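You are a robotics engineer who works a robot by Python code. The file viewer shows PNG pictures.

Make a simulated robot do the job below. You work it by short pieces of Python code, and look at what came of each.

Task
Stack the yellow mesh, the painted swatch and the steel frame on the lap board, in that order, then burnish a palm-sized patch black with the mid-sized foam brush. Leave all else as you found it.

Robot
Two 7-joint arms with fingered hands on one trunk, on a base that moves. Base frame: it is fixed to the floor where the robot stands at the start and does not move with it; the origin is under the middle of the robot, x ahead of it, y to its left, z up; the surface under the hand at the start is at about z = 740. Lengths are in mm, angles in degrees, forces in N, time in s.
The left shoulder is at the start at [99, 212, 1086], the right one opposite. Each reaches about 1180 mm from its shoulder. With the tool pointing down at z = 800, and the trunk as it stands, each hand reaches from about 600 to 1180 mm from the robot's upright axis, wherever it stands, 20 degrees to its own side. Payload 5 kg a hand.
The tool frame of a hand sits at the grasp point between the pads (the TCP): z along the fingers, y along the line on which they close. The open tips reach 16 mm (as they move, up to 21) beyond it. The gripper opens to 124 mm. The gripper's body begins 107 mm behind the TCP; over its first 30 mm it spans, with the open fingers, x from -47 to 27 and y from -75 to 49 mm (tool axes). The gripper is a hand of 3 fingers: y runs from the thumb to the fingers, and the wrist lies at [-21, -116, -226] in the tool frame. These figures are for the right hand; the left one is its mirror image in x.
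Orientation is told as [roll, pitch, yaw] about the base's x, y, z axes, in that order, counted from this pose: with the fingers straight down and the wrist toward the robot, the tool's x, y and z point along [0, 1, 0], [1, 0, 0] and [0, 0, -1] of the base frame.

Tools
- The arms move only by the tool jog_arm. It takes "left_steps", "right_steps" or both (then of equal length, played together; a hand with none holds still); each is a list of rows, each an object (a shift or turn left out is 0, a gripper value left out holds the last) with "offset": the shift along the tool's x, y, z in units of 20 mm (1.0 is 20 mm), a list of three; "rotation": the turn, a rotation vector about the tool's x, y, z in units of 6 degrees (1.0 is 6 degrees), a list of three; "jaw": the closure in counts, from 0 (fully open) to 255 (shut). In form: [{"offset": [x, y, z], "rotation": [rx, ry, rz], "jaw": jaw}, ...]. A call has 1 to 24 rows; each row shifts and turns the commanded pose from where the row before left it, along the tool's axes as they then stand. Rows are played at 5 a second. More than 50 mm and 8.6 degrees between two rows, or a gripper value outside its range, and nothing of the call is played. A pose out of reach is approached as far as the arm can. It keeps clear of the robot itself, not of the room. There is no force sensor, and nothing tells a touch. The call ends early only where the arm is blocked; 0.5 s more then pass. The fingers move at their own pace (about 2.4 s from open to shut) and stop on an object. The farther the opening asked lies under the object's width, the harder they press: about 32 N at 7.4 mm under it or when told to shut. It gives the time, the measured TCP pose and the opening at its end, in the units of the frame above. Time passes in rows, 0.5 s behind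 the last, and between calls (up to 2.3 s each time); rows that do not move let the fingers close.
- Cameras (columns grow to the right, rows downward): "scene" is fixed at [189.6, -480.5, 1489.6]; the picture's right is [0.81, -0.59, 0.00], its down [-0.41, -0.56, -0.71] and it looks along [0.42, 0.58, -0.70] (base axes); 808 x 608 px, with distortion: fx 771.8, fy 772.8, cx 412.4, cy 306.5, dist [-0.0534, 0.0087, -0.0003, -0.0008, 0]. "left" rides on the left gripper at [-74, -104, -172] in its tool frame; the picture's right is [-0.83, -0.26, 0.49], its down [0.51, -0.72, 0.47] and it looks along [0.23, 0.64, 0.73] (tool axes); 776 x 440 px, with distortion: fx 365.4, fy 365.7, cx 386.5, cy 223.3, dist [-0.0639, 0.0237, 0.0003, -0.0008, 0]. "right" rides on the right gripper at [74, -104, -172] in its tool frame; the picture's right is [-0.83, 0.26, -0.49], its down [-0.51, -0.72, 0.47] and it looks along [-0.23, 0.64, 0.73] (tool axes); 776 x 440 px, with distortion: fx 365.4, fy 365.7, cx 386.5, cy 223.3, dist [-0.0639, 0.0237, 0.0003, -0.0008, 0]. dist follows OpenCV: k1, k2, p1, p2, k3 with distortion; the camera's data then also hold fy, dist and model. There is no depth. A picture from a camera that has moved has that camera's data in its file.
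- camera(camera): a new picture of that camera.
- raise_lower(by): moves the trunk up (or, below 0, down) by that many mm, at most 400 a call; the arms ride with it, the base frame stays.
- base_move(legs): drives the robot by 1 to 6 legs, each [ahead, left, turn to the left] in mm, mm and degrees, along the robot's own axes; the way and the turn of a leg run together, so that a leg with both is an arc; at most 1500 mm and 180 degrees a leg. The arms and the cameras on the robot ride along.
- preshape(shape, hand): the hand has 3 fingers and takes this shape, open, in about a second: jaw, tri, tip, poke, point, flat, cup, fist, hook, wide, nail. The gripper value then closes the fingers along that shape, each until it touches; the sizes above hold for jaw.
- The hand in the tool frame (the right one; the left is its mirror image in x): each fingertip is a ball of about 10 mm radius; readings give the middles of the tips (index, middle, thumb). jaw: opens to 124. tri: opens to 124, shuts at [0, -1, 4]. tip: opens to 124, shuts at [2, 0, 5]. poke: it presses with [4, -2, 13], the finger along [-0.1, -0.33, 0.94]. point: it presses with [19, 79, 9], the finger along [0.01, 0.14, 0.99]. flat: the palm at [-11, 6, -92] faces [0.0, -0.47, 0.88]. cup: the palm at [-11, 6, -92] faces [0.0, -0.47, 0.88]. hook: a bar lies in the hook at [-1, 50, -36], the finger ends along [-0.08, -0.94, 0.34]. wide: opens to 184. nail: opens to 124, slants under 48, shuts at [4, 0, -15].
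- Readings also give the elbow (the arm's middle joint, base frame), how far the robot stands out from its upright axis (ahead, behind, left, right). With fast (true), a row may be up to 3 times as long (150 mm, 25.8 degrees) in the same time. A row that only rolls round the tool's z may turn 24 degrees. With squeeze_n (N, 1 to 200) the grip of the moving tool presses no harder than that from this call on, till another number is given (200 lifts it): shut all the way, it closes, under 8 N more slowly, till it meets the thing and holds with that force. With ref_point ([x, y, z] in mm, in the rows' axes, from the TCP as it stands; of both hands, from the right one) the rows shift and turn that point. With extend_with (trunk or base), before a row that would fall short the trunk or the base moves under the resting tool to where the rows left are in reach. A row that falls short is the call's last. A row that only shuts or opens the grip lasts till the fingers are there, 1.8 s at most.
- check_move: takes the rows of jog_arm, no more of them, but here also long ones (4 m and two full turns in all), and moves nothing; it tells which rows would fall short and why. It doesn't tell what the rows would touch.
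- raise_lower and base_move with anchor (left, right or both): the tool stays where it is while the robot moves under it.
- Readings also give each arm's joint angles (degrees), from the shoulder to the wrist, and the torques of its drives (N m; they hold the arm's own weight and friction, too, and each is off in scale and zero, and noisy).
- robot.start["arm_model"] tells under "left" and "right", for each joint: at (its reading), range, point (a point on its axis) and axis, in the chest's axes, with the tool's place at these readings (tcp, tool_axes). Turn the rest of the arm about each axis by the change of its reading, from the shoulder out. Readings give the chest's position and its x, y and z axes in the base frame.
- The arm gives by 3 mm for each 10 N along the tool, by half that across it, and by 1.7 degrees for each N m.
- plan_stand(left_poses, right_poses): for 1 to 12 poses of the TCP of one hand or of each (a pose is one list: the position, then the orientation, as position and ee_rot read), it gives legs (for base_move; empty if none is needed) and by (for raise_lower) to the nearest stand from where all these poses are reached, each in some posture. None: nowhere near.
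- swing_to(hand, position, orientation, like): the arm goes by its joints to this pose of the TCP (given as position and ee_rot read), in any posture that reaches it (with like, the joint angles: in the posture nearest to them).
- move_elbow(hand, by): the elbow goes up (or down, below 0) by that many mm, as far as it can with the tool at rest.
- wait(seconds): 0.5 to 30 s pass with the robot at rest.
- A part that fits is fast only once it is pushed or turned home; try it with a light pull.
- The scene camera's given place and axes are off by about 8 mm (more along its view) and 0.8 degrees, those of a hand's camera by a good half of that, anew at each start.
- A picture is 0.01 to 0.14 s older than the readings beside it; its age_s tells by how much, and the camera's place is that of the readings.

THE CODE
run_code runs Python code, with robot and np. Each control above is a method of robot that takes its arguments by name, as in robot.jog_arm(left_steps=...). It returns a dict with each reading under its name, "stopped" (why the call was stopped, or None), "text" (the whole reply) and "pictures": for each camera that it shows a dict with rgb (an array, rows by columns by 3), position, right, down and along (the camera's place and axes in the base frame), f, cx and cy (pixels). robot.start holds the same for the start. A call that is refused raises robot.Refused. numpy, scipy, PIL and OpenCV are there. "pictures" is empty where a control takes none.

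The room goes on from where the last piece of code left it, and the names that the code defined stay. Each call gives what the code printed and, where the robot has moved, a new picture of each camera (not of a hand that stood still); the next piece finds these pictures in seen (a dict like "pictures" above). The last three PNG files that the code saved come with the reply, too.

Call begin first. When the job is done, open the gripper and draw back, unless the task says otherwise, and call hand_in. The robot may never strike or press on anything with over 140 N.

Request:
begin()

```text
The code runs in /workdir/runs/start0.
clock: 0.0
left_position: [740.1, 216.3, 922.9]
left_ee_rot: [-0.1, 0.0, 0.0]
left_width: 123.8
left_shape: jaw
left_fingertips: [[-8.9, 70.3, 4.3], [16.3, 71.0, 4.4], [0.3, -71.5, 1.6]]
left_joint angles: [79.8, 26.5, -15.6, 119.0, 30.4, -115.2, 28.1]
left_joint torques: [53.59, 4.59, 9.73, 10.5, -0.03, 0.97, 0.39]
left_elbow: [422.9, 416.4, 796.2]
right_position: [652.4, -449.0, 873.3]
right_ee_rot: [0.0, 0.0, 0.1]
right_width: 123.7
right_shape: jaw
right_fingertips: [[8.9, 72.0, 4.2], [-16.0, 71.8, 4.9], [0.1, -71.8, 1.6]]
right_joint angles: [52.9, 80.3, -9.4, 122.0, 65.2, -70.5, 35.4]
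right_joint torques: [18.73, 29.91, 19.35, 1.81, -0.28, 1.45, 0.18]
right_elbow: [160.8, -682.4, 1013.7]
trunk travel left (down, up): [-275.0, 288.0]
robot x, y, heading: [-2.2, 1.3, -0.1]
stands out: [836.0, 297.0, 503.0, 770.0]
chest position: [83.0, 0.6, 1098.5]
chest axes: [[0.8074, 0.0, -0.59], [0.0, 1.0, 0.0], [0.59, 0.0, 0.8074]]
at 0 s; pictures: scene, right, left
```

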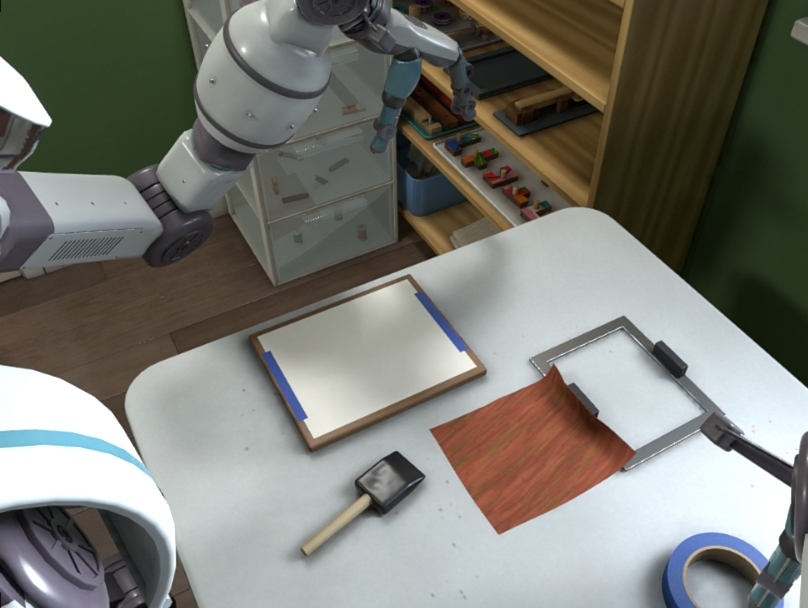

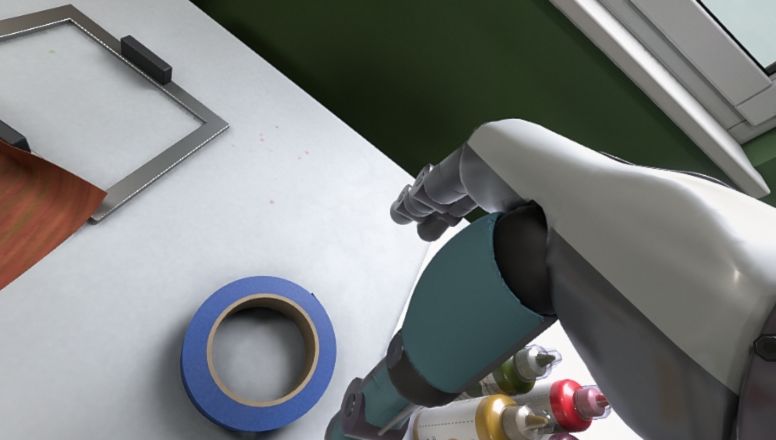

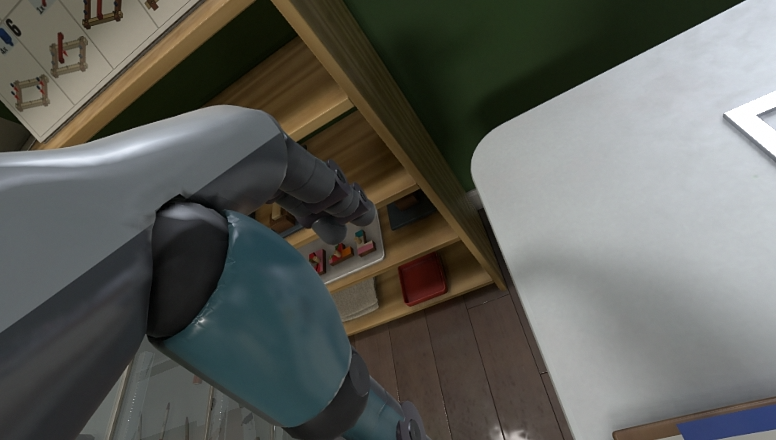

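```python
import numpy as np, cv2, json
from PIL import Image
print(robot.start.keys())
for k,v in robot.start['pictures'].items():
    print(k,{a:(b if a!='rgb' else b.shape) for a,b in v.items()})
print(robot.start['arm_model'])
im=robot.start['pictures']['scene']['rgb']
Image.fromarray(im).resize((1616,1216),Image.LANCZOS).save('s0.png')
print([m for m in dir(robot) if not m.startswith('_')])
```

```text
dict_keys(['stopped', 'text', 'clock', 'left_position', 'left_ee_rot', 'left_width', 'left_shape', 'left_fingertips', 'left_joint angles', 'left_joint torques', 'left_elbow', 'right_position', 'right_ee_rot', 'right_width', 'right_shape', 'right_fingertips', 'right_joint angles', 'right_joint torques', 'right_elbow', 'trunk travel left (down, up)', 'robot x, y, heading', 'stands out', 'chest position', 'chest axes', 'pictures', 'arm_model'])
scene {'position': array([ 189.6, -480.5, 1489.6]), 'right': array([ 0.8056, -0.5924,  0.    ]), 'down': array([-0.4144, -0.5635, -0.7146]), 'along': array([ 0.4234,  0.5757, -0.6995]), 'f': 771.8, 'cx': 412.4, 'cy': 306.5, 'fy': 772.8, 'dist': array([-0.0534,  0.0087, -0.0003, -0.0008,  0.    ]), 'model': 'radial', 'age_s': 0.033, 'rgb': (608, 808, 3)}
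right {'position': array([ 549.6, -375.2, 1044.2]), 'right': array([ 0.2615, -0.8303,  0.4923]), 'down': array([-0.7208, -0.5071, -0.4725]), 'along': array([ 0.6419, -0.2312, -0.7311]), 'f': 365.4, 'cx': 386.5, 'cy': 223.3, 'fy': 365.7, 'dist': array([-0.0639,  0.0237,  0.0003, -0.0008,  0.    ]), 'model': 'radial', 'age_s': 0.045, 'rgb': (440, 776, 3)}
left {'position': array([ 635.6,  142.7, 1097.4]), 'right': array([-0.2614, -0.8304, -0.492 ]), 'down': array([-0.7223,  0.5064, -0.471 ]), 'along': array([ 0.6403,  0.2322, -0.7322]), 'f': 365.4, 'cx': 386.5, 'cy': 223.3, 'fy': 365.7, 'dist': array([-0.0639,  0.0237,  0.0003, -0.0008,  0.    ]), 'model': 'radial', 'age_s': 0.022, 'rgb': (440, 776, 3)}
{'left': {'at': [79.84, 26.48, -15.61, 119.0, 30.38, -115.16, 28.14], 'range': [[-66.0, 170.0], [-23.0, 147.0], [-147.0, 147.0], [2.0, 144.0], [-164.0, 164.0], [-115.0, 115.0], [-172.0, 172.0]], 'point': [[20.0, 127.9, 0.0], [20.0, 211.7, 0.0], [146.5, 275.7, -22.7], [451.8, 416.4, -42.3], [459.8, 365.9, 94.3], [407.1, 237.7, 360.7], [459.7, 237.7, 344.8]], 'axis': [[0.0, -1.0, 0.0], [0.1764, 0.0, 0.9843], [-0.8811, -0.4458, 0.1579], [0.3752, -0.8621, -0.3406], [0.1753, 0.4268, -0.8872], [-0.1366, -0.8819, -0.4513], [-0.957, -0.0002, 0.2901]], 'slides': [False, False, False, False, False, False, False], 'tcp': [633.6, 216.4, 246.9], 'tool_axes': [[-0.0003, 1.0, -0.0002], [0.8076, 0.0003, 0.5897], [0.5897, 0.0, -0.8076]]}, 'right': {'at': [52.89, 80.31, -9.36, 122.03, 65.19, -70.49, 35.39], 'range': [[-66.0, 170.0], [-23.0, 147.0], [-147.0, 147.0], [2.0, 144.0], [-164.0, 164.0], [-115.0, 115.0], [-172.0, 172.0]], 'point': [[20.0, -128.0, 0.0], [20.0, -211.7, 0.0], [39.3, -353.2, -14.6], [110.2, -682.3, -23.8], [204.6, -634.6, 76.5], [367.3, -470.7, 268.4], [420.0, -470.7, 252.5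]], 'axis': [[0.0, -1.0, 0.0], [-0.6033, 0.0, -0.7975], [0.1343, -0.9857, -0.1016], [-0.6775, -0.1661, 0.7165], [0.5418, 0.5461, 0.6389], [0.1672, -0.815, 0.5548], [0.9574, -0.0002, -0.2889]], 'slides': [False, False, False, False, False, False, False], 'tcp': [594.0, -449.4, 154.8], 'tool_axes': [[0.0001, 1.0, -0.0004], [0.8069, 0.0002, 0.5907], [0.5907, -0.0004, -0.8069]]}}
['Refused', 'start']
at 0 s; pictures: s0.png
```

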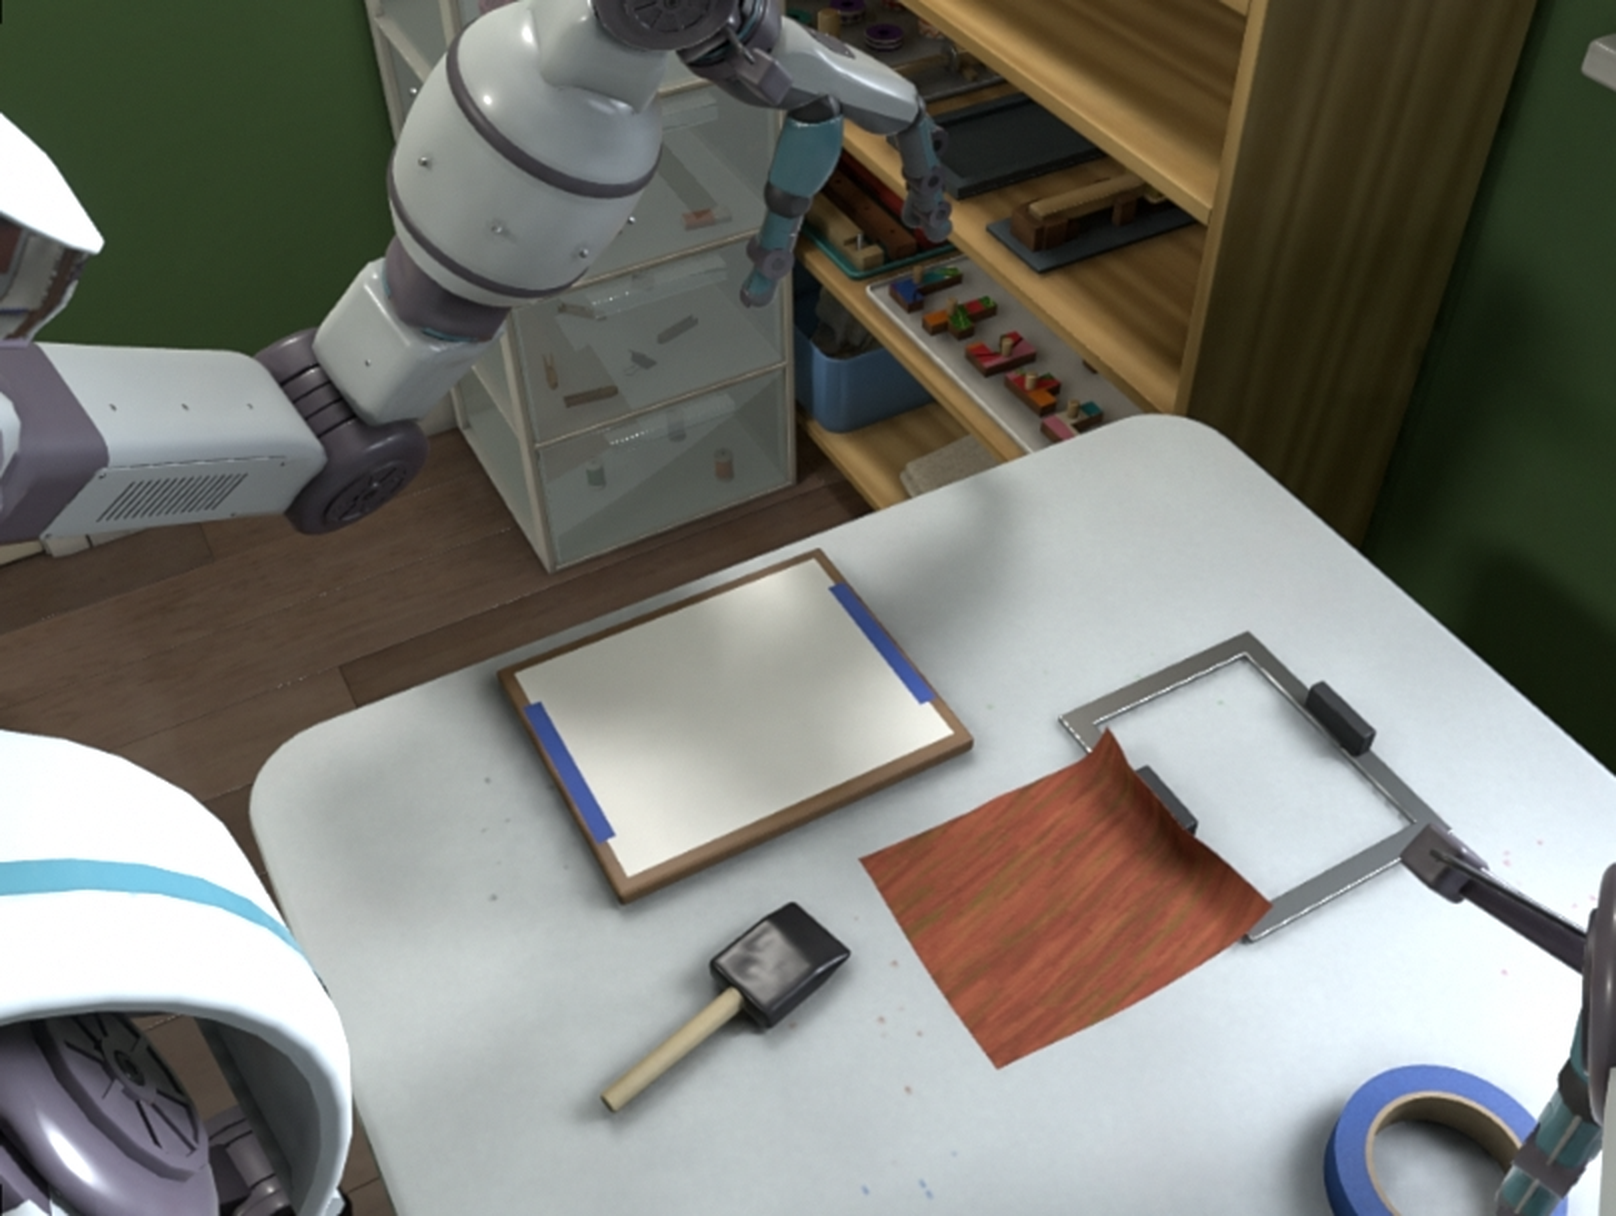

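```python
from scipy.spatial.transform import Rotation as Rot
R0=np.array([[0,1,0],[1,0,0],[0,0,-1.]])
def rpy2R(r): return Rot.from_euler('xyz',r,degrees=True).as_matrix()@R0
def R2rpy(R): return Rot.from_matrix(R@R0.T).as_euler('xyz',degrees=True)
def Kd(c):
    return np.array([[c['f'],0,c['cx']],[0,c['fy'],c['cy']],[0,0,1.]]),np.array(c['dist'],float)
def camR(c): return np.array([c['right'],c['down'],c['along']],float).T
def ray(c,uv):
    K,d=Kd(c)
    p=cv2.undistortPoints(np.array(uv,float).reshape(-1,1,2),K,d).reshape(-1,2)
    v=np.c_[p,np.ones(len(p))]@camR(c).T
    return v/np.linalg.norm(v,axis=1,keepdims=True)
def hit(c,uv,z=740):
    v=ray(c,uv); o=np.array(c['position'],float)
    P=o+v*((z-o[2])/v[:,2])[:,None]
    return P if len(P)>1 else P[0]
def proj(c,P):
    K,d=Kd(c); P=np.array(P,float).reshape(-1,3)
    Q=(P-np.array(c['position']))@camR(c)
    uv,_=cv2.projectPoints(Q,np.zeros(3),np.zeros(3),K,d)
    return uv.reshape(-1,2)
def tri(obs):
    A=np.zeros((3,3));b=np.zeros(3)
    for c,uv in obs:
        v=ray(c,uv)[0];M=np.eye(3)-np.outer(v,v);A+=M;b+=M@np.array(c['position'])
    P=np.linalg.solve(A,b)
    return P,[np.round(proj(c,P)[0]-np.array(uv),1) for c,uv in obs]
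np.set_printoptions(precision=1,suppress=True,linewidth=160)
S=dict(robot.start)
def upd(r):
    global S
    for k,v in r.items():
        if k!='pictures': S[k]=v
    if r.get('stopped'): print('STOPPED:',r['stopped'])
    return r
def pose(h): return np.array(S[h+'_position'],float),rpy2R(S[h+'_ee_rot'])
def st(h=None):
    for a in ([h] if h else ['left','right']):
        print(a,S[a+'_position'],S[a+'_ee_rot'],'w',S[a+'_width'],S[a+'_shape'],'q',S[a+'_joint angles'],'elb',S[a+'_elbow'])
def rows_between(p0,Ra,p1,Rb,step=40,ang=8,jaw=None,n=None):
    dR=Rot.from_matrix(Ra.T@Rb).as_rotvec()
    if n is None: n=max(1,int(np.ceil(np.linalg.norm(p1-p0)/step)),int(np.ceil(np.degrees(np.linalg.norm(dR))/ang)))
    rows=[];R=Ra.copy()
    for i in range(n):
        row={'offset':(R.T@((p1-p0)/n)/20).tolist(),'rotation':(np.degrees(dR)/n/6).tolist()}
        if jaw is not None: row['jaw']=jaw
        rows.append(row); R=R@Rot.from_rotvec(dR/n).as_matrix()
    return rows
def crop(c,box,s=3,name='c.png'):
    im=Image.fromarray(c['rgb']).crop(box); im=im.resize((im.width*s,im.height*s),Image.LANCZOS); im.save(name)
sc=robot.start['pictures']['scene']
for n,uv,z in [('board',[(249,337),(410,274),(486,371),(312,447)],752),('swatch',[(430,430),(499,534),(636,452),(554,364)],740),('frame',[(530,359),(624,316),(725,414),(624,470)],742),('brush',[(304,552),(368,498),(411,464)],748),('table',[(126,410),(150,368),(570,207),(610,214),(807,390),(198,606)],740)]:
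    print(n,hit(sc,uv,z))
rc=robot.start['pictures']['right']
print(hit(rc,[(72,4),(229,125),(97,222),(260,350)],742))
```

```text
board [[428.9 207.7 752. ]
 [672.5 182.  752. ]
 [642.  -21.9 752. ]
 [405.5   8.6 752. ]]
swatch [[ 535.4  -45.8  740. ]
 [ 511.9 -199.1  740. ]
 [ 710.2 -214.8  740. ]
 [ 728.   -57.6  740. ]]
frame [[ 707.4  -33.9  742. ]
 [ 865.3  -52.5  742. ]
 [ 839.1 -243.2  742. ]
 [ 679.  -224.2  742. ]]
brush [[331.1 -97.5 748. ]
 [421.1 -83.4 748. ]
 [485.5 -75.6 748. ]]
table [[ 252.   198.6  740. ]
 [ 303.3  245.7  740. ]
 [ 982.2  170.2  740. ]
 [1020.9  119.4  740. ]
 [ 956.9 -281.9  740. ]
 [ 216.   -81.8  740. ]]
[[ 845.5  -88.8  742. ]
 [ 817.4 -275.3  742. ]
 [ 664.7 -255.3  742. ]
 [ 633.5 -408.5  742. ]]
at 0 s; pictures: none, as the robot has not moved
```

```python
for a,b in [((624,316),(72,4)),((724.5,414),(229,125)),((624,470),(97,222)),((636,452),(107,192))]:
    print(tri([(sc,a),(rc,b)]))
lc=robot.start['pictures']['left']
print(tri([(sc,(530,359)),(lc,(724,115))]))
print(tri([(sc,(410,274)),(lc,(613,432))]))
Image.fromarray(rc['rgb']).resize((1552,880),Image.LANCZOS).save('r0.png')
Image.fromarray(lc['rgb']).resize((1552,880),Image.LANCZOS).save('l0.png')
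```

```text
(array([939.2,  -2.5, 653.1]), [array([-2.4,  2.1]), array([ 2.6, -2.7])])
(array([ 2379.8,   314.7, -1027.4]), [array([1.8, 0.1]), array([-1.1,  0. ])])
(array([ 666.5, -242.8,  750.7]), [array([ 6.2, 12.5]), array([-16.1, -16. ])])
(array([ 691.9, -233.9,  753.3]), [array([ 4.1, 12.4]), array([-11.8, -16.6])])
(array([748.5, -45.2, 784.9]), [array([ 33.5, -31.5]), array([42.3, 68.3])])
(array([645. , 142.6, 795.2]), [array([ 0.7, -0. ]), array([-0. ,  1.6])])
at 0 s; pictures: r0.png, l0.png
```

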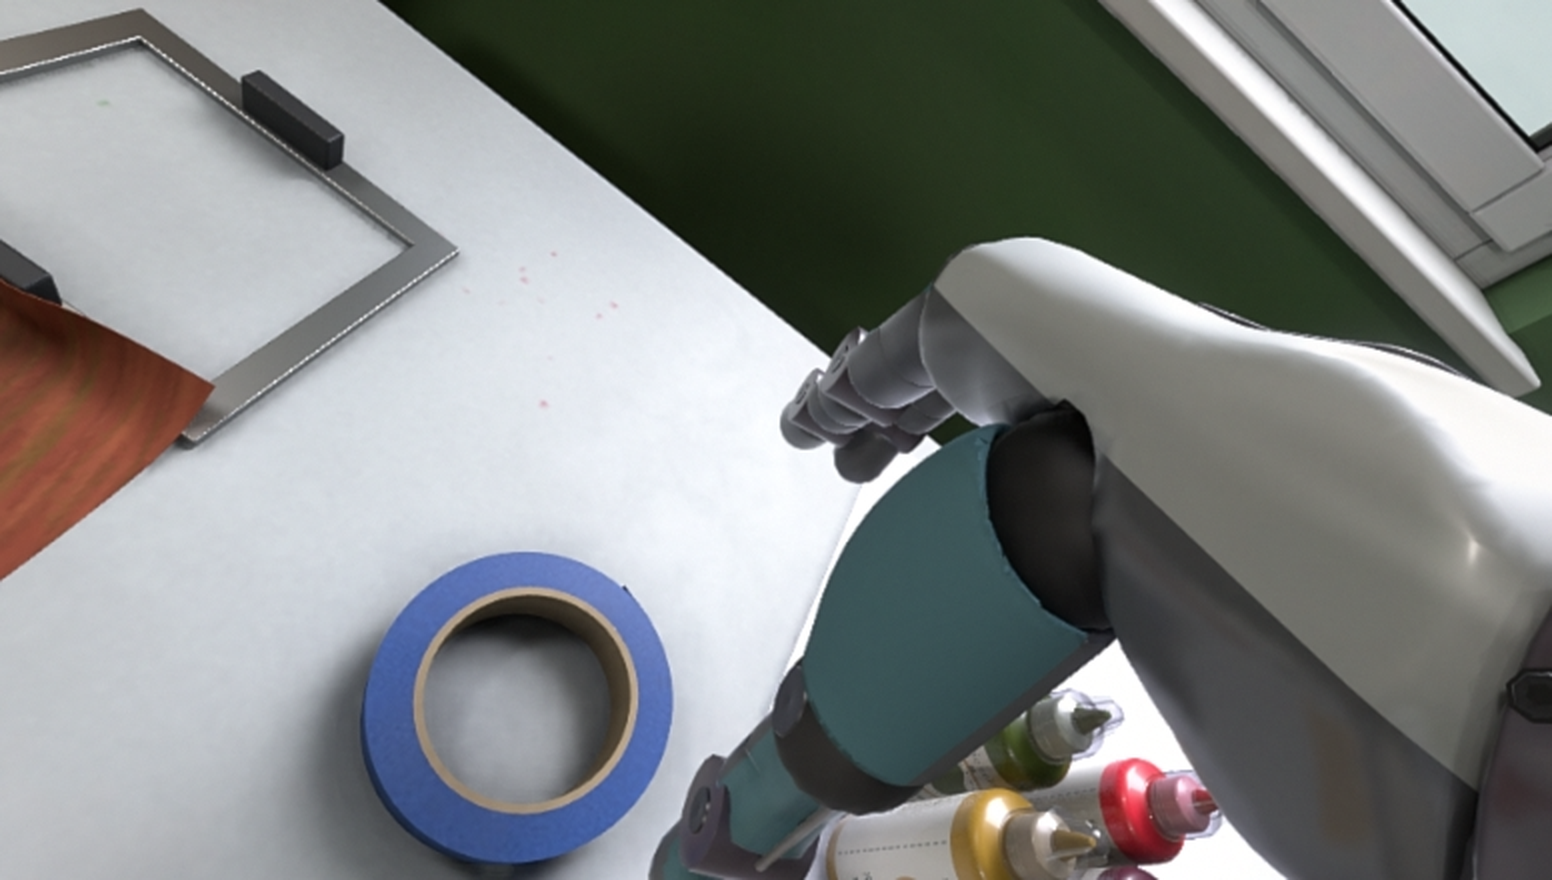

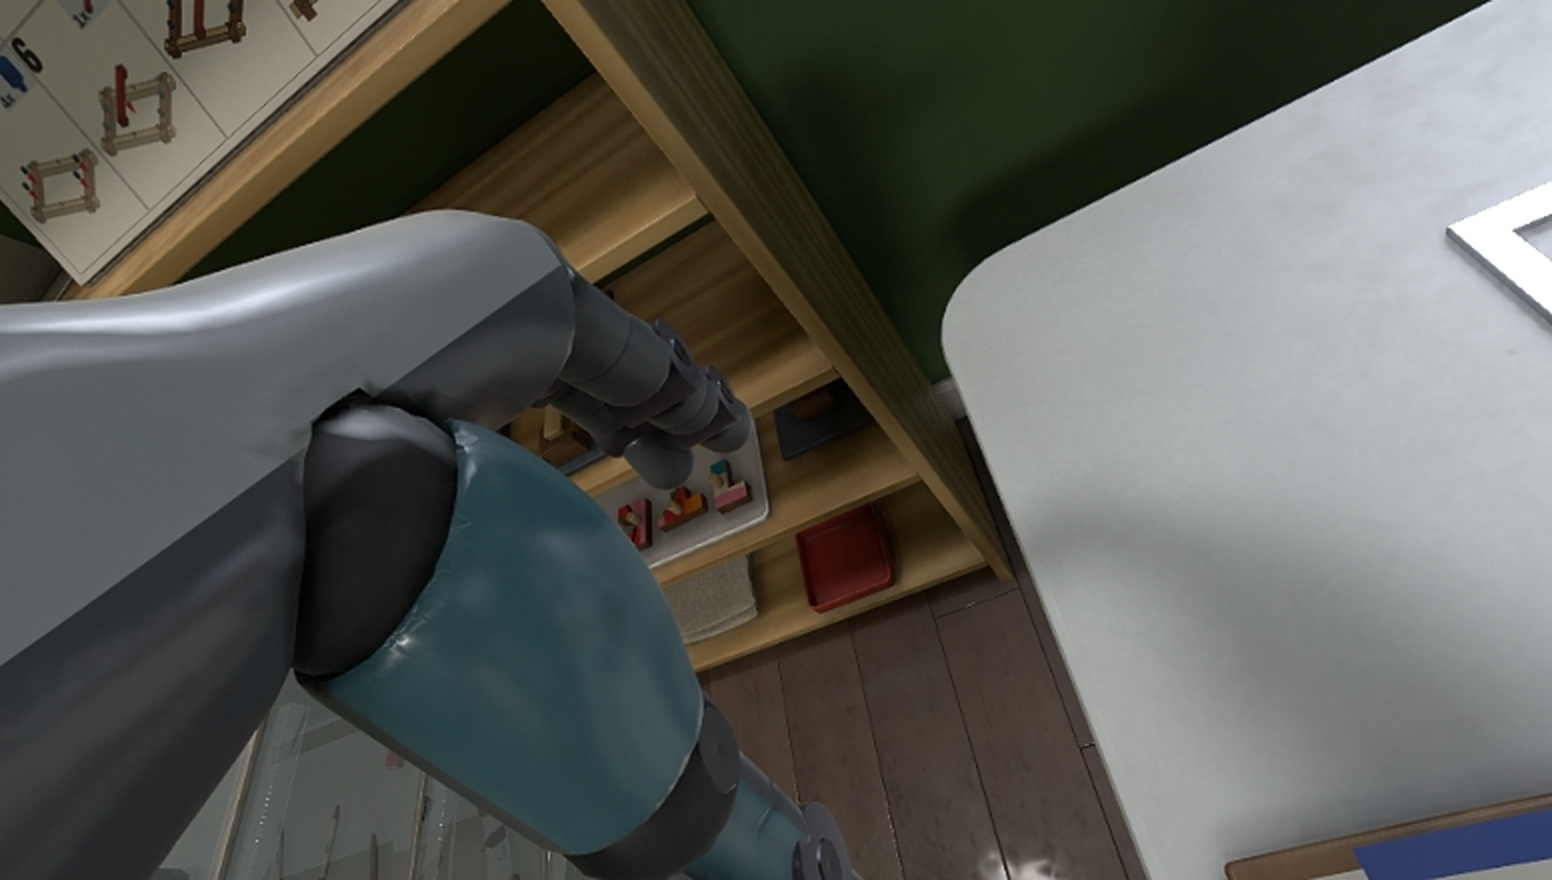

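```python
def move(h,p=None,R=None,rpy=None,step=40,ang=8,jaw=None,n=None,check=False,**kw):
    p0,Ra=pose(h)
    if rpy is not None: R=rpy2R(rpy)
    if R is None: R=Ra
    p=p0 if p is None else np.array(p,float)
    rows=rows_between(p0,Ra,p,R,step,ang,jaw,n)
    if check:
        return robot.check_move(**{h+'_steps':rows_between(p0,Ra,p,R,step,ang,jaw,min(24,len(rows)))})['text']
    for i in range(0,len(rows),24):
        r=upd(robot.jog_arm(**{h+'_steps':rows[i:i+24]},**kw))
        if r.get('stopped'): break
    return r
print(move('right',[600,-449,1100],check=True))
r=move('right',[600,-449,1100])
print(r['text'])
```

```text
every row is in reach
right fingertips at the last pose, as now bent (base frame): [[672.0, -440.0, 1095.0], [673.0, -465.0, 1094.0], [529.0, -449.0, 1097.0]]
clock: 1.9
left_position: [740.2, 216.2, 922.9]
left_ee_rot: [-0.1, 0.0, 0.0]
left_width: 123.8
left_shape: jaw
left_fingertips: [[-8.9, 70.3, 4.3], [16.3, 71.0, 4.4], [0.3, -71.5, 1.6]]
left_joint angles: [79.8, 26.5, -15.6, 119.0, 30.4, -115.2, 28.1]
left_joint torques: [53.09, 4.26, 10.34, 10.81, -0.02, 1.07, 0.36]
left_elbow: [422.9, 416.4, 796.2]
right_position: [600.6, -447.3, 1098.8]
right_ee_rot: [0.0, -0.1, 0.1]
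right_width: 123.9
right_shape: jaw
right_fingertips: [[8.9, 72.0, 4.2], [-16.0, 71.8, 4.9], [0.1, -71.8, 1.6]]
right_joint angles: [87.0, 75.6, -10.5, 120.4, 79.6, -100.0, 32.5]
right_joint torques: [19.78, 18.25, 16.01, -1.84, -0.66, 1.54, 0.1]
right_elbow: [216.2, -674.0, 1037.6]
right joints allow a turn about the tool's z of: [40.0, -110.0]
trunk travel left (down, up): [-275.0, 288.0]
robot x, y, heading: [-2.2, 1.3, -0.1]
stands out: [836.0, 297.0, 503.0, 764.0]
chest position: [83.0, 0.4, 1098.5]
chest axes: [[0.8073, 0.0001, -0.5901], [0.0, 1.0, 0.0001], [0.5901, -0.0001, 0.8073]]
at 2 s; pictures: scene, right
```

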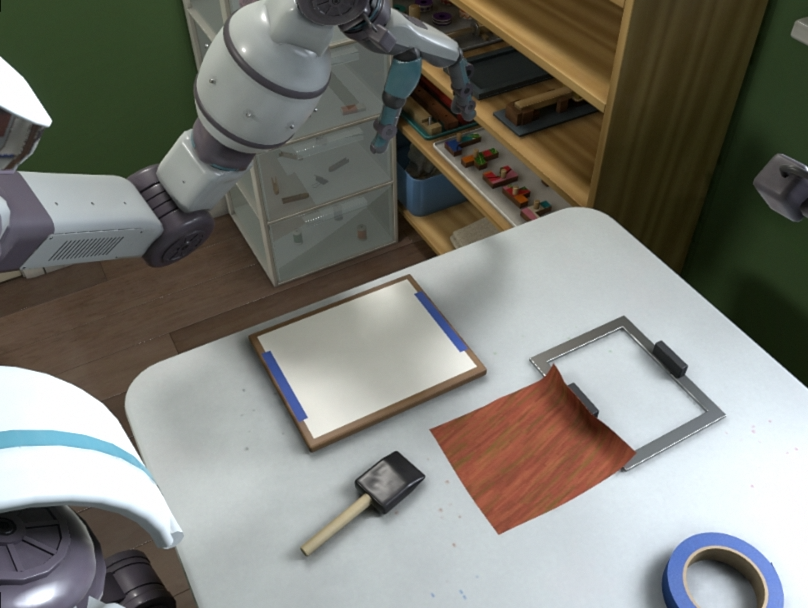

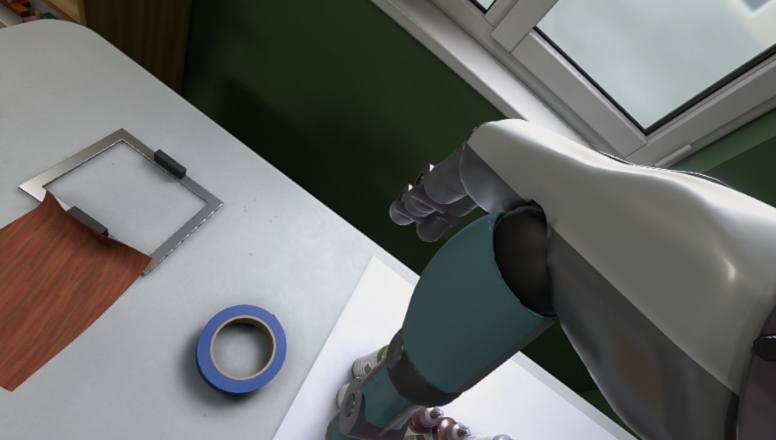

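```python
views={}
views['r0']=rc; views['r1']=seen['right']
print(move('right',[520,-560,1100],rpy=[0,0,-70],check=True))
r=move('right',[520,-560,1100],rpy=[0,0,-70]); st('right')
```

```text
right hand would fall short: row 7, 8, 9 (row 7: joint 6 at its end (1 is at the shoulder); short by 4.0 mm and 2.0 degrees; another posture of the arm reaches the last pose; with extend_with the robot looks for a place from which the rows are in reach)
right fingertips at the last pose, as now bent (base frame): [[553.0, -626.0, 1096.0], [530.0, -635.0, 1095.0], [496.0, -494.0, 1098.0]]
right [540.0, -533.4, 1099.8] [-0.1, -0.1, -52.5] w 123.9 jaw q [104.1, 86.9, -32.8, 124.8, 69.1, -115.8, 75.1] elb [155.5, -687.0, 1099.5]
at 5 s; pictures: scene, right
```

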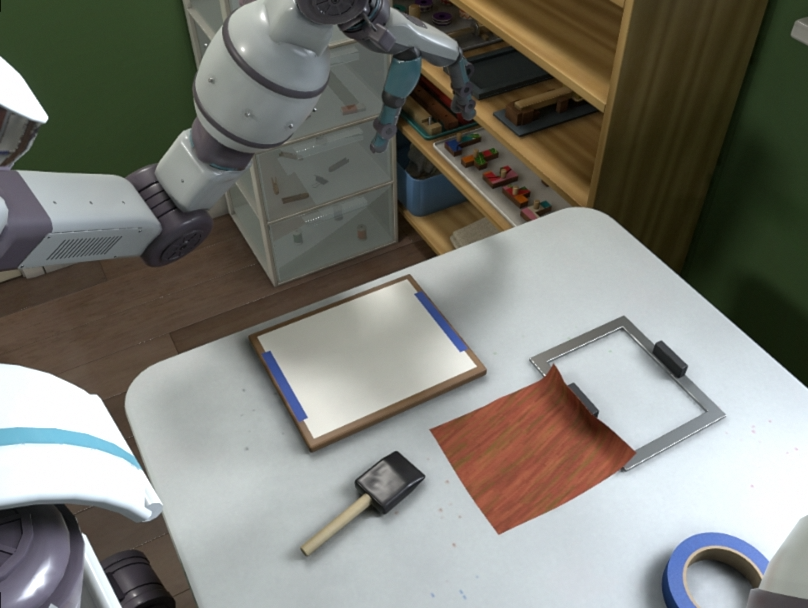

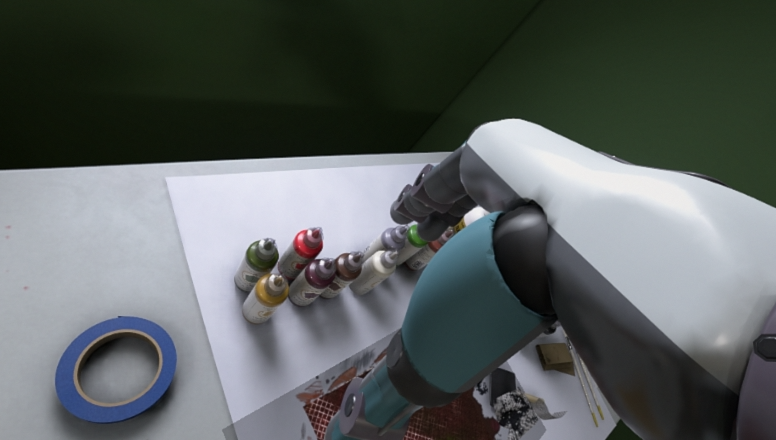

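```python
views['r2']=seen['right']
for p,rpy in [([420,-780,1080],[0,0,-70]),([420,-780,1050],[0,0,-90]),([380,-800,1080],[0,0,-60])]:
    print(move('right',p,rpy=rpy,check=True))
```

```text
every row is in reach
right fingertips at the last pose, as now bent (base frame): [[454.0, -845.0, 1076.0], [431.0, -854.0, 1075.0], [397.0, -713.0, 1078.0]]
every row is in reach
right fingertips at the last pose, as now bent (base frame): [[431.0, -852.0, 1046.0], [406.0, -853.0, 1045.0], [421.0, -709.0, 1048.0]]
every row is in reach
right fingertips at the last pose, as now bent (base frame): [[425.0, -858.0, 1076.0], [404.0, -871.0, 1075.0], [345.0, -739.0, 1078.0]]
at 5 s; pictures: scene
```

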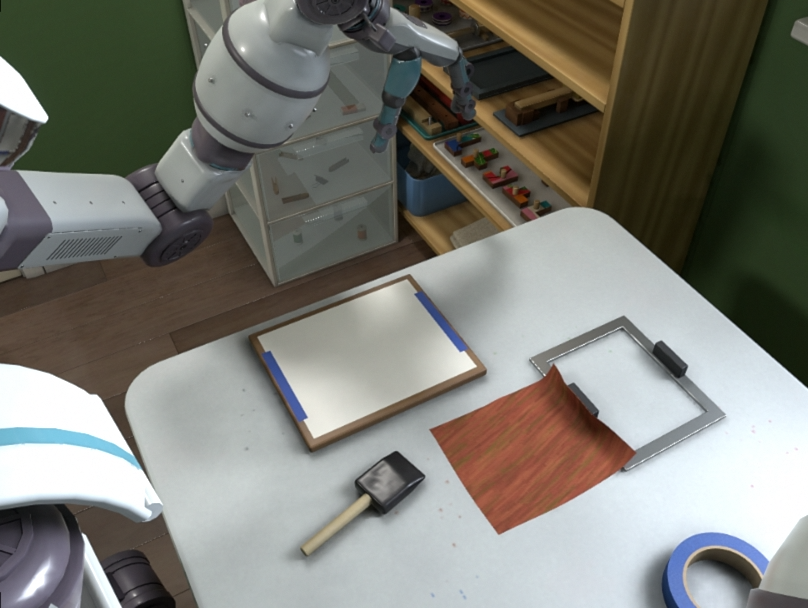

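```python
r=move('right',[330,-780,1080],rpy=[0,0,-70]); st('right')
c=robot.camera(camera='right')['pictures']['right']; views['r3']=c
crop(c,(0,0,776,440),2,'a.png')
```

```text
right [333.9, -782.3, 1080.9] [0.1, 0.4, -69.7] w 123.9 jaw q [110.0, 126.4, -54.6, 116.2, 76.2, -88.0, 61.2] elb [-144.1, -613.6, 1177.9]
at 7 s; pictures: scene, right, a.png
```

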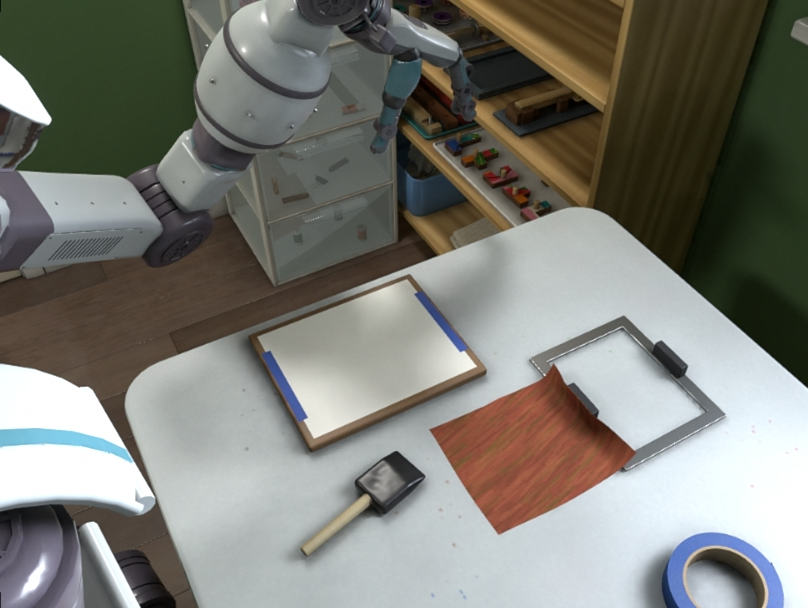

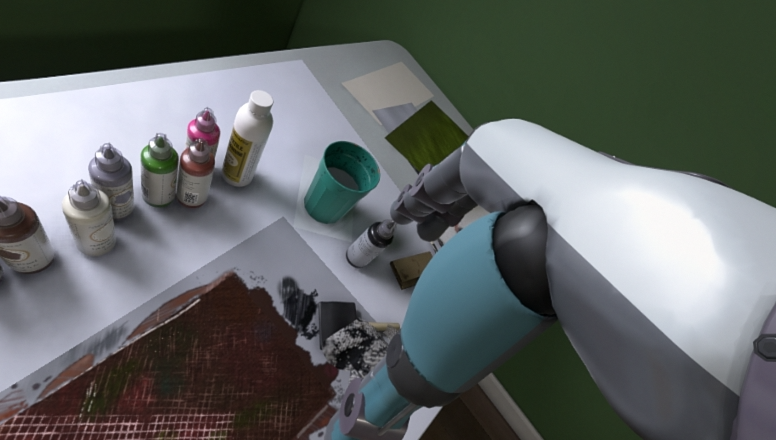

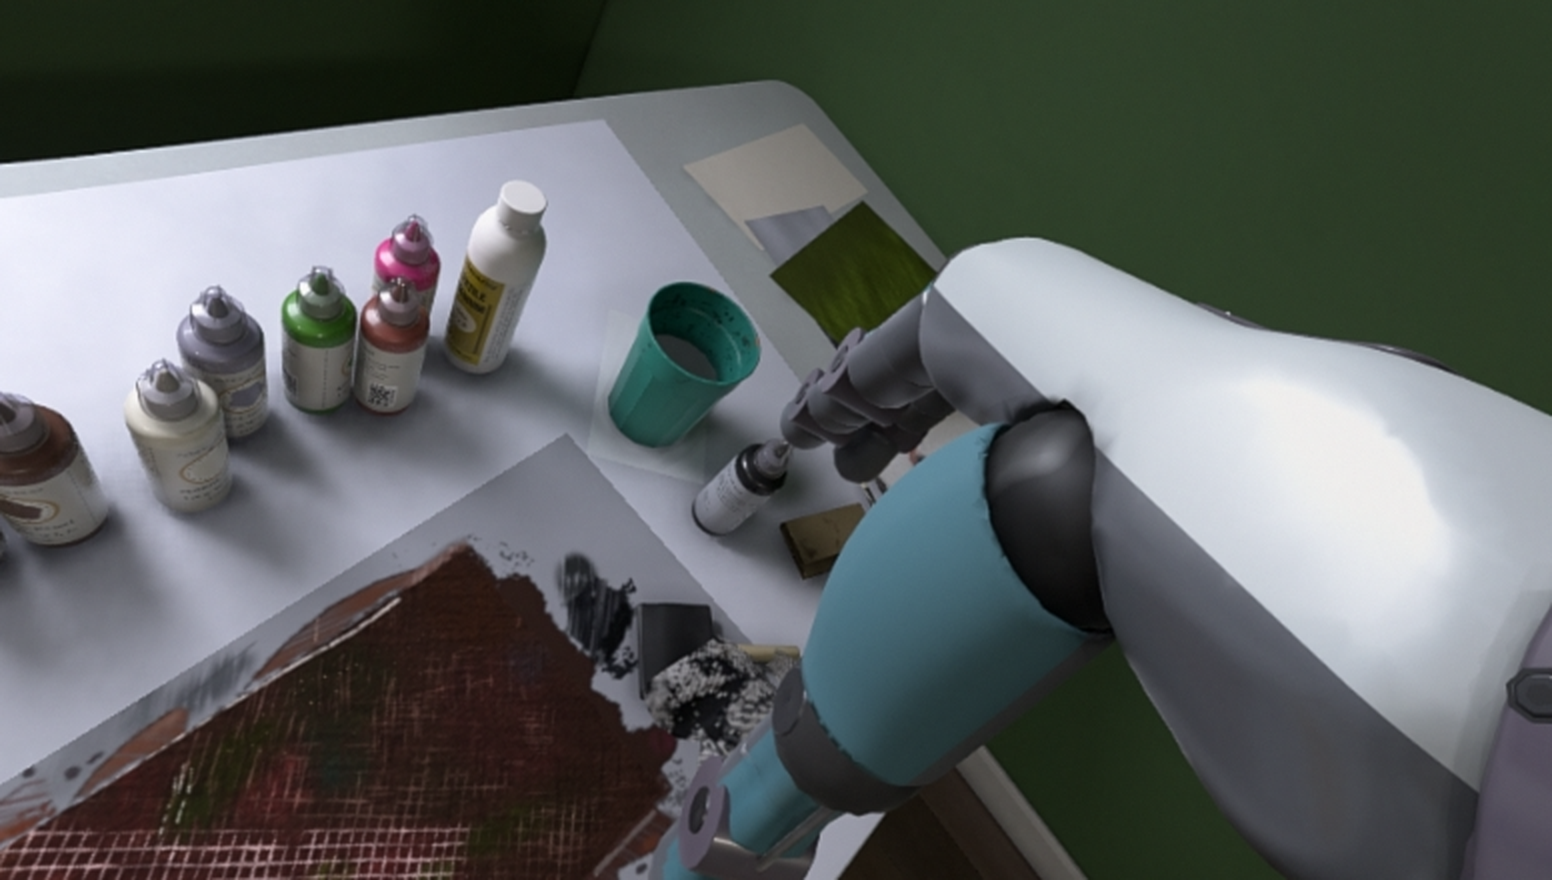

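```python
def ortho(c,x0,x1,y0,y1,z=740,res=1.0):
    # picture: up = +x, right = -y
    xs=np.arange(x1,x0,-res); ys=np.arange(y1,y0,-res)
    X,Y=np.meshgrid(xs,ys,indexing='ij')
    P=np.stack([X,Y,np.full_like(X,z,dtype=float)],-1).reshape(-1,3)
    Q=(P-np.array(c['position']))@camR(c)
    K,d=Kd(c)
    zz=np.maximum(Q[:,2],1e-3)
    a=Q[:,0]/zz;b=Q[:,1]/zz;r2=a*a+b*b
    f=1+d[0]*r2+d[1]*r2*r2
    u=K[0,0]*(a*f+2*d[2]*a*b+d[3]*(r2+2*a*a))+K[0,2]; v=K[1,1]*(b*f+d[2]*(r2+2*b*b)+2*d[3]*a*b)+K[1,2]
    bad=(Q[:,2]<1)|(r2>2.5); u[bad]=-10;v[bad]=-10
    return cv2.remap(np.ascontiguousarray(c['rgb']),u.reshape(X.shape).astype(np.float32),v.reshape(X.shape).astype(np.float32),cv2.INTER_CUBIC)
def grid(im,x0,x1,y0,y1,res,g=100):
    im=im.copy()
    for x in np.arange(np.ceil(x0/g)*g,x1,g):
        v=int(round((x1-x)/res)); cv2.line(im,(0,v),(im.shape[1],v),(0,255,255),1); cv2.putText(im,str(int(x)),(2,v-2),0,0.45,(255,0,255),1)
    for y in np.arange(np.ceil(y0/g)*g,y1,g):
        u=int(round((y1-y)/res)); cv2.line(im,(u,0),(u,im.shape[0]),(0,255,255),1); cv2.putText(im,str(int(y)),(u+2,12),0,0.45,(255,0,255),1)
    return im
def og(c,x0,x1,y0,y1,z=740,res=1.0,g=100,name=None):
    im=ortho(c,x0,x1,y0,y1,z,res)
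    if g: im=grid(im,x0,x1,y0,y1,res,g)
    if name: Image.fromarray(im).save(name)
    return im
ims=[og(c,0,1100,-1500,300,res=2.2) for c in (seen['scene'],views['r1'],views['r2'],views['r3'])]
Image.fromarray(np.vstack([np.hstack(ims[:2]),np.hstack(ims[2:])])).save('m.png')
```

```text
at 7 s; pictures: m.png
```

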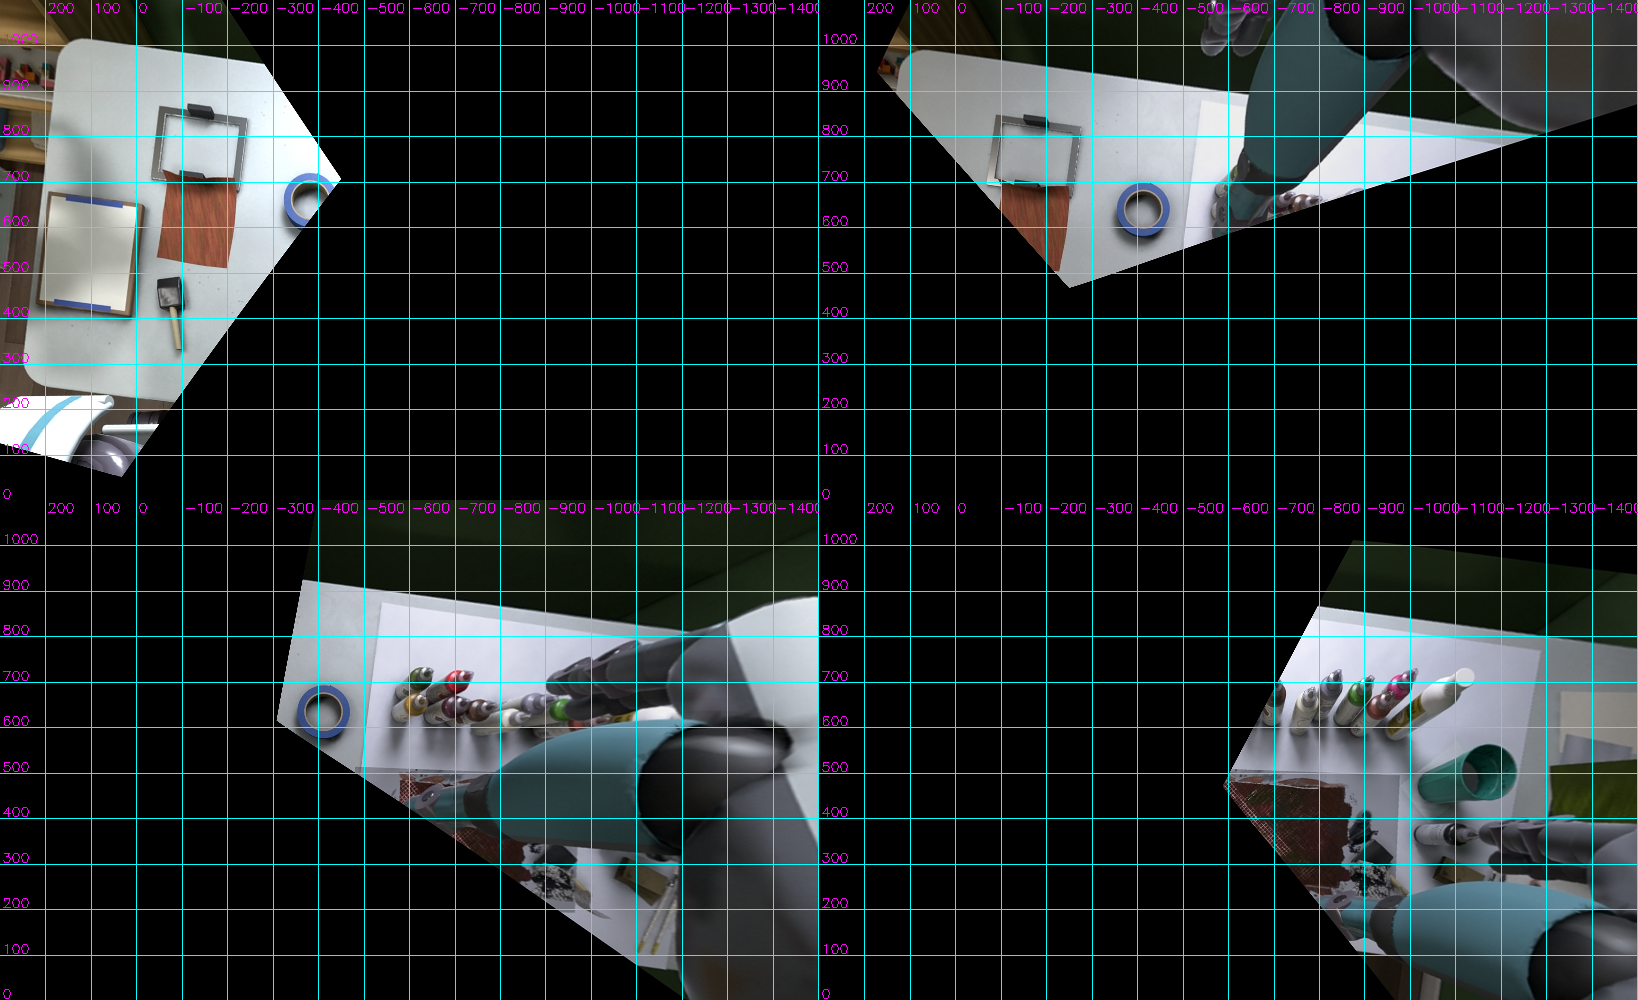

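```python
for p,rpy in [([250,-720,1050],[0,0,0]),([250,-750,1050],[0,0,20]),([280,-700,1050],[0,15,0]),([280,-700,1050],[15,10,0]),([330,-680,1050],[15,20,-10])]:
    print(p,rpy,move('right',p,rpy=rpy,check=True))
```

```text
[250, -720, 1050] [0, 0, 0] every row is in reach
right fingertips at the last pose, as now bent (base frame): [[319.0, -710.0, 1044.0], [320.0, -735.0, 1043.0], [176.0, -719.0, 1046.0]]
[250, -750, 1050] [0, 0, 20] every row is in reach
right fingertips at the last pose, as now bent (base frame): [[312.0, -717.0, 1044.0], [321.0, -740.0, 1044.0], [180.0, -773.0, 1046.0]]
[280, -700, 1050] [0, 15, 0] every row is in reach
right fingertips at the last pose, as now bent (base frame): [[346.0, -690.0, 1026.0], [346.0, -715.0, 1025.0], [208.0, -699.0, 1065.0]]
[280, -700, 1050] [15, 10, 0] every row is in reach
right fingertips at the last pose, as now bent (base frame): [[348.0, -690.0, 1035.0], [348.0, -713.0, 1027.0], [207.0, -698.0, 1059.0]]
[330, -680, 1050] [15, 20, -10] every row is in reach
right fingertips at the last pose, as now bent (base frame): [[395.0, -681.0, 1022.0], [389.0, -705.0, 1015.0], [261.0, -667.0, 1071.0]]
at 7 s; pictures: scene
```

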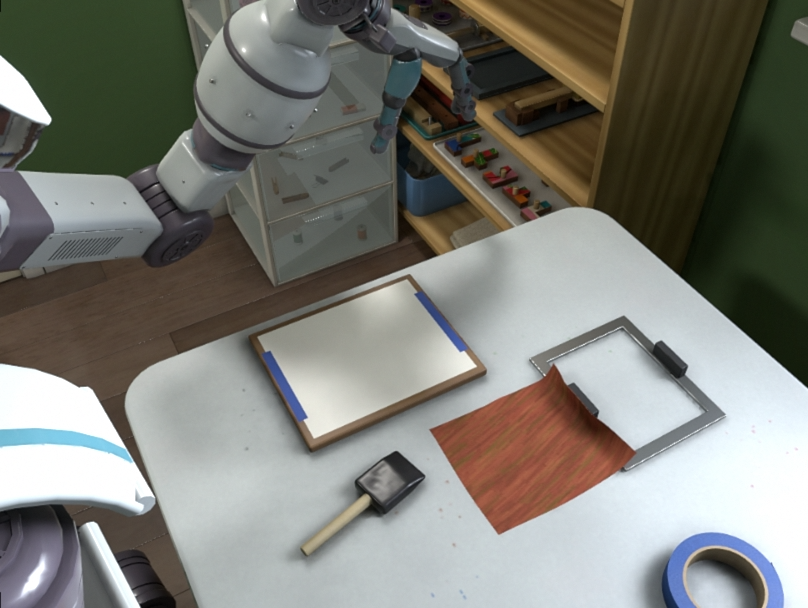

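```python
r=move('right',[280,-700,1050],rpy=[5,15,0]); st('right')
c=robot.camera(camera='right')['pictures']['right']; views['r4']=c
crop(c,(0,0,776,440),2,'a.png')
```

```text
right [277.9, -699.9, 1049.1] [4.4, 14.8, 0.0] w 123.9 jaw q [122.8, 127.2, -62.1, 111.1, 110.2, -91.5, -9.3] elb [-163.9, -610.9, 1118.3]
at 9 s; pictures: scene, right, a.png
```

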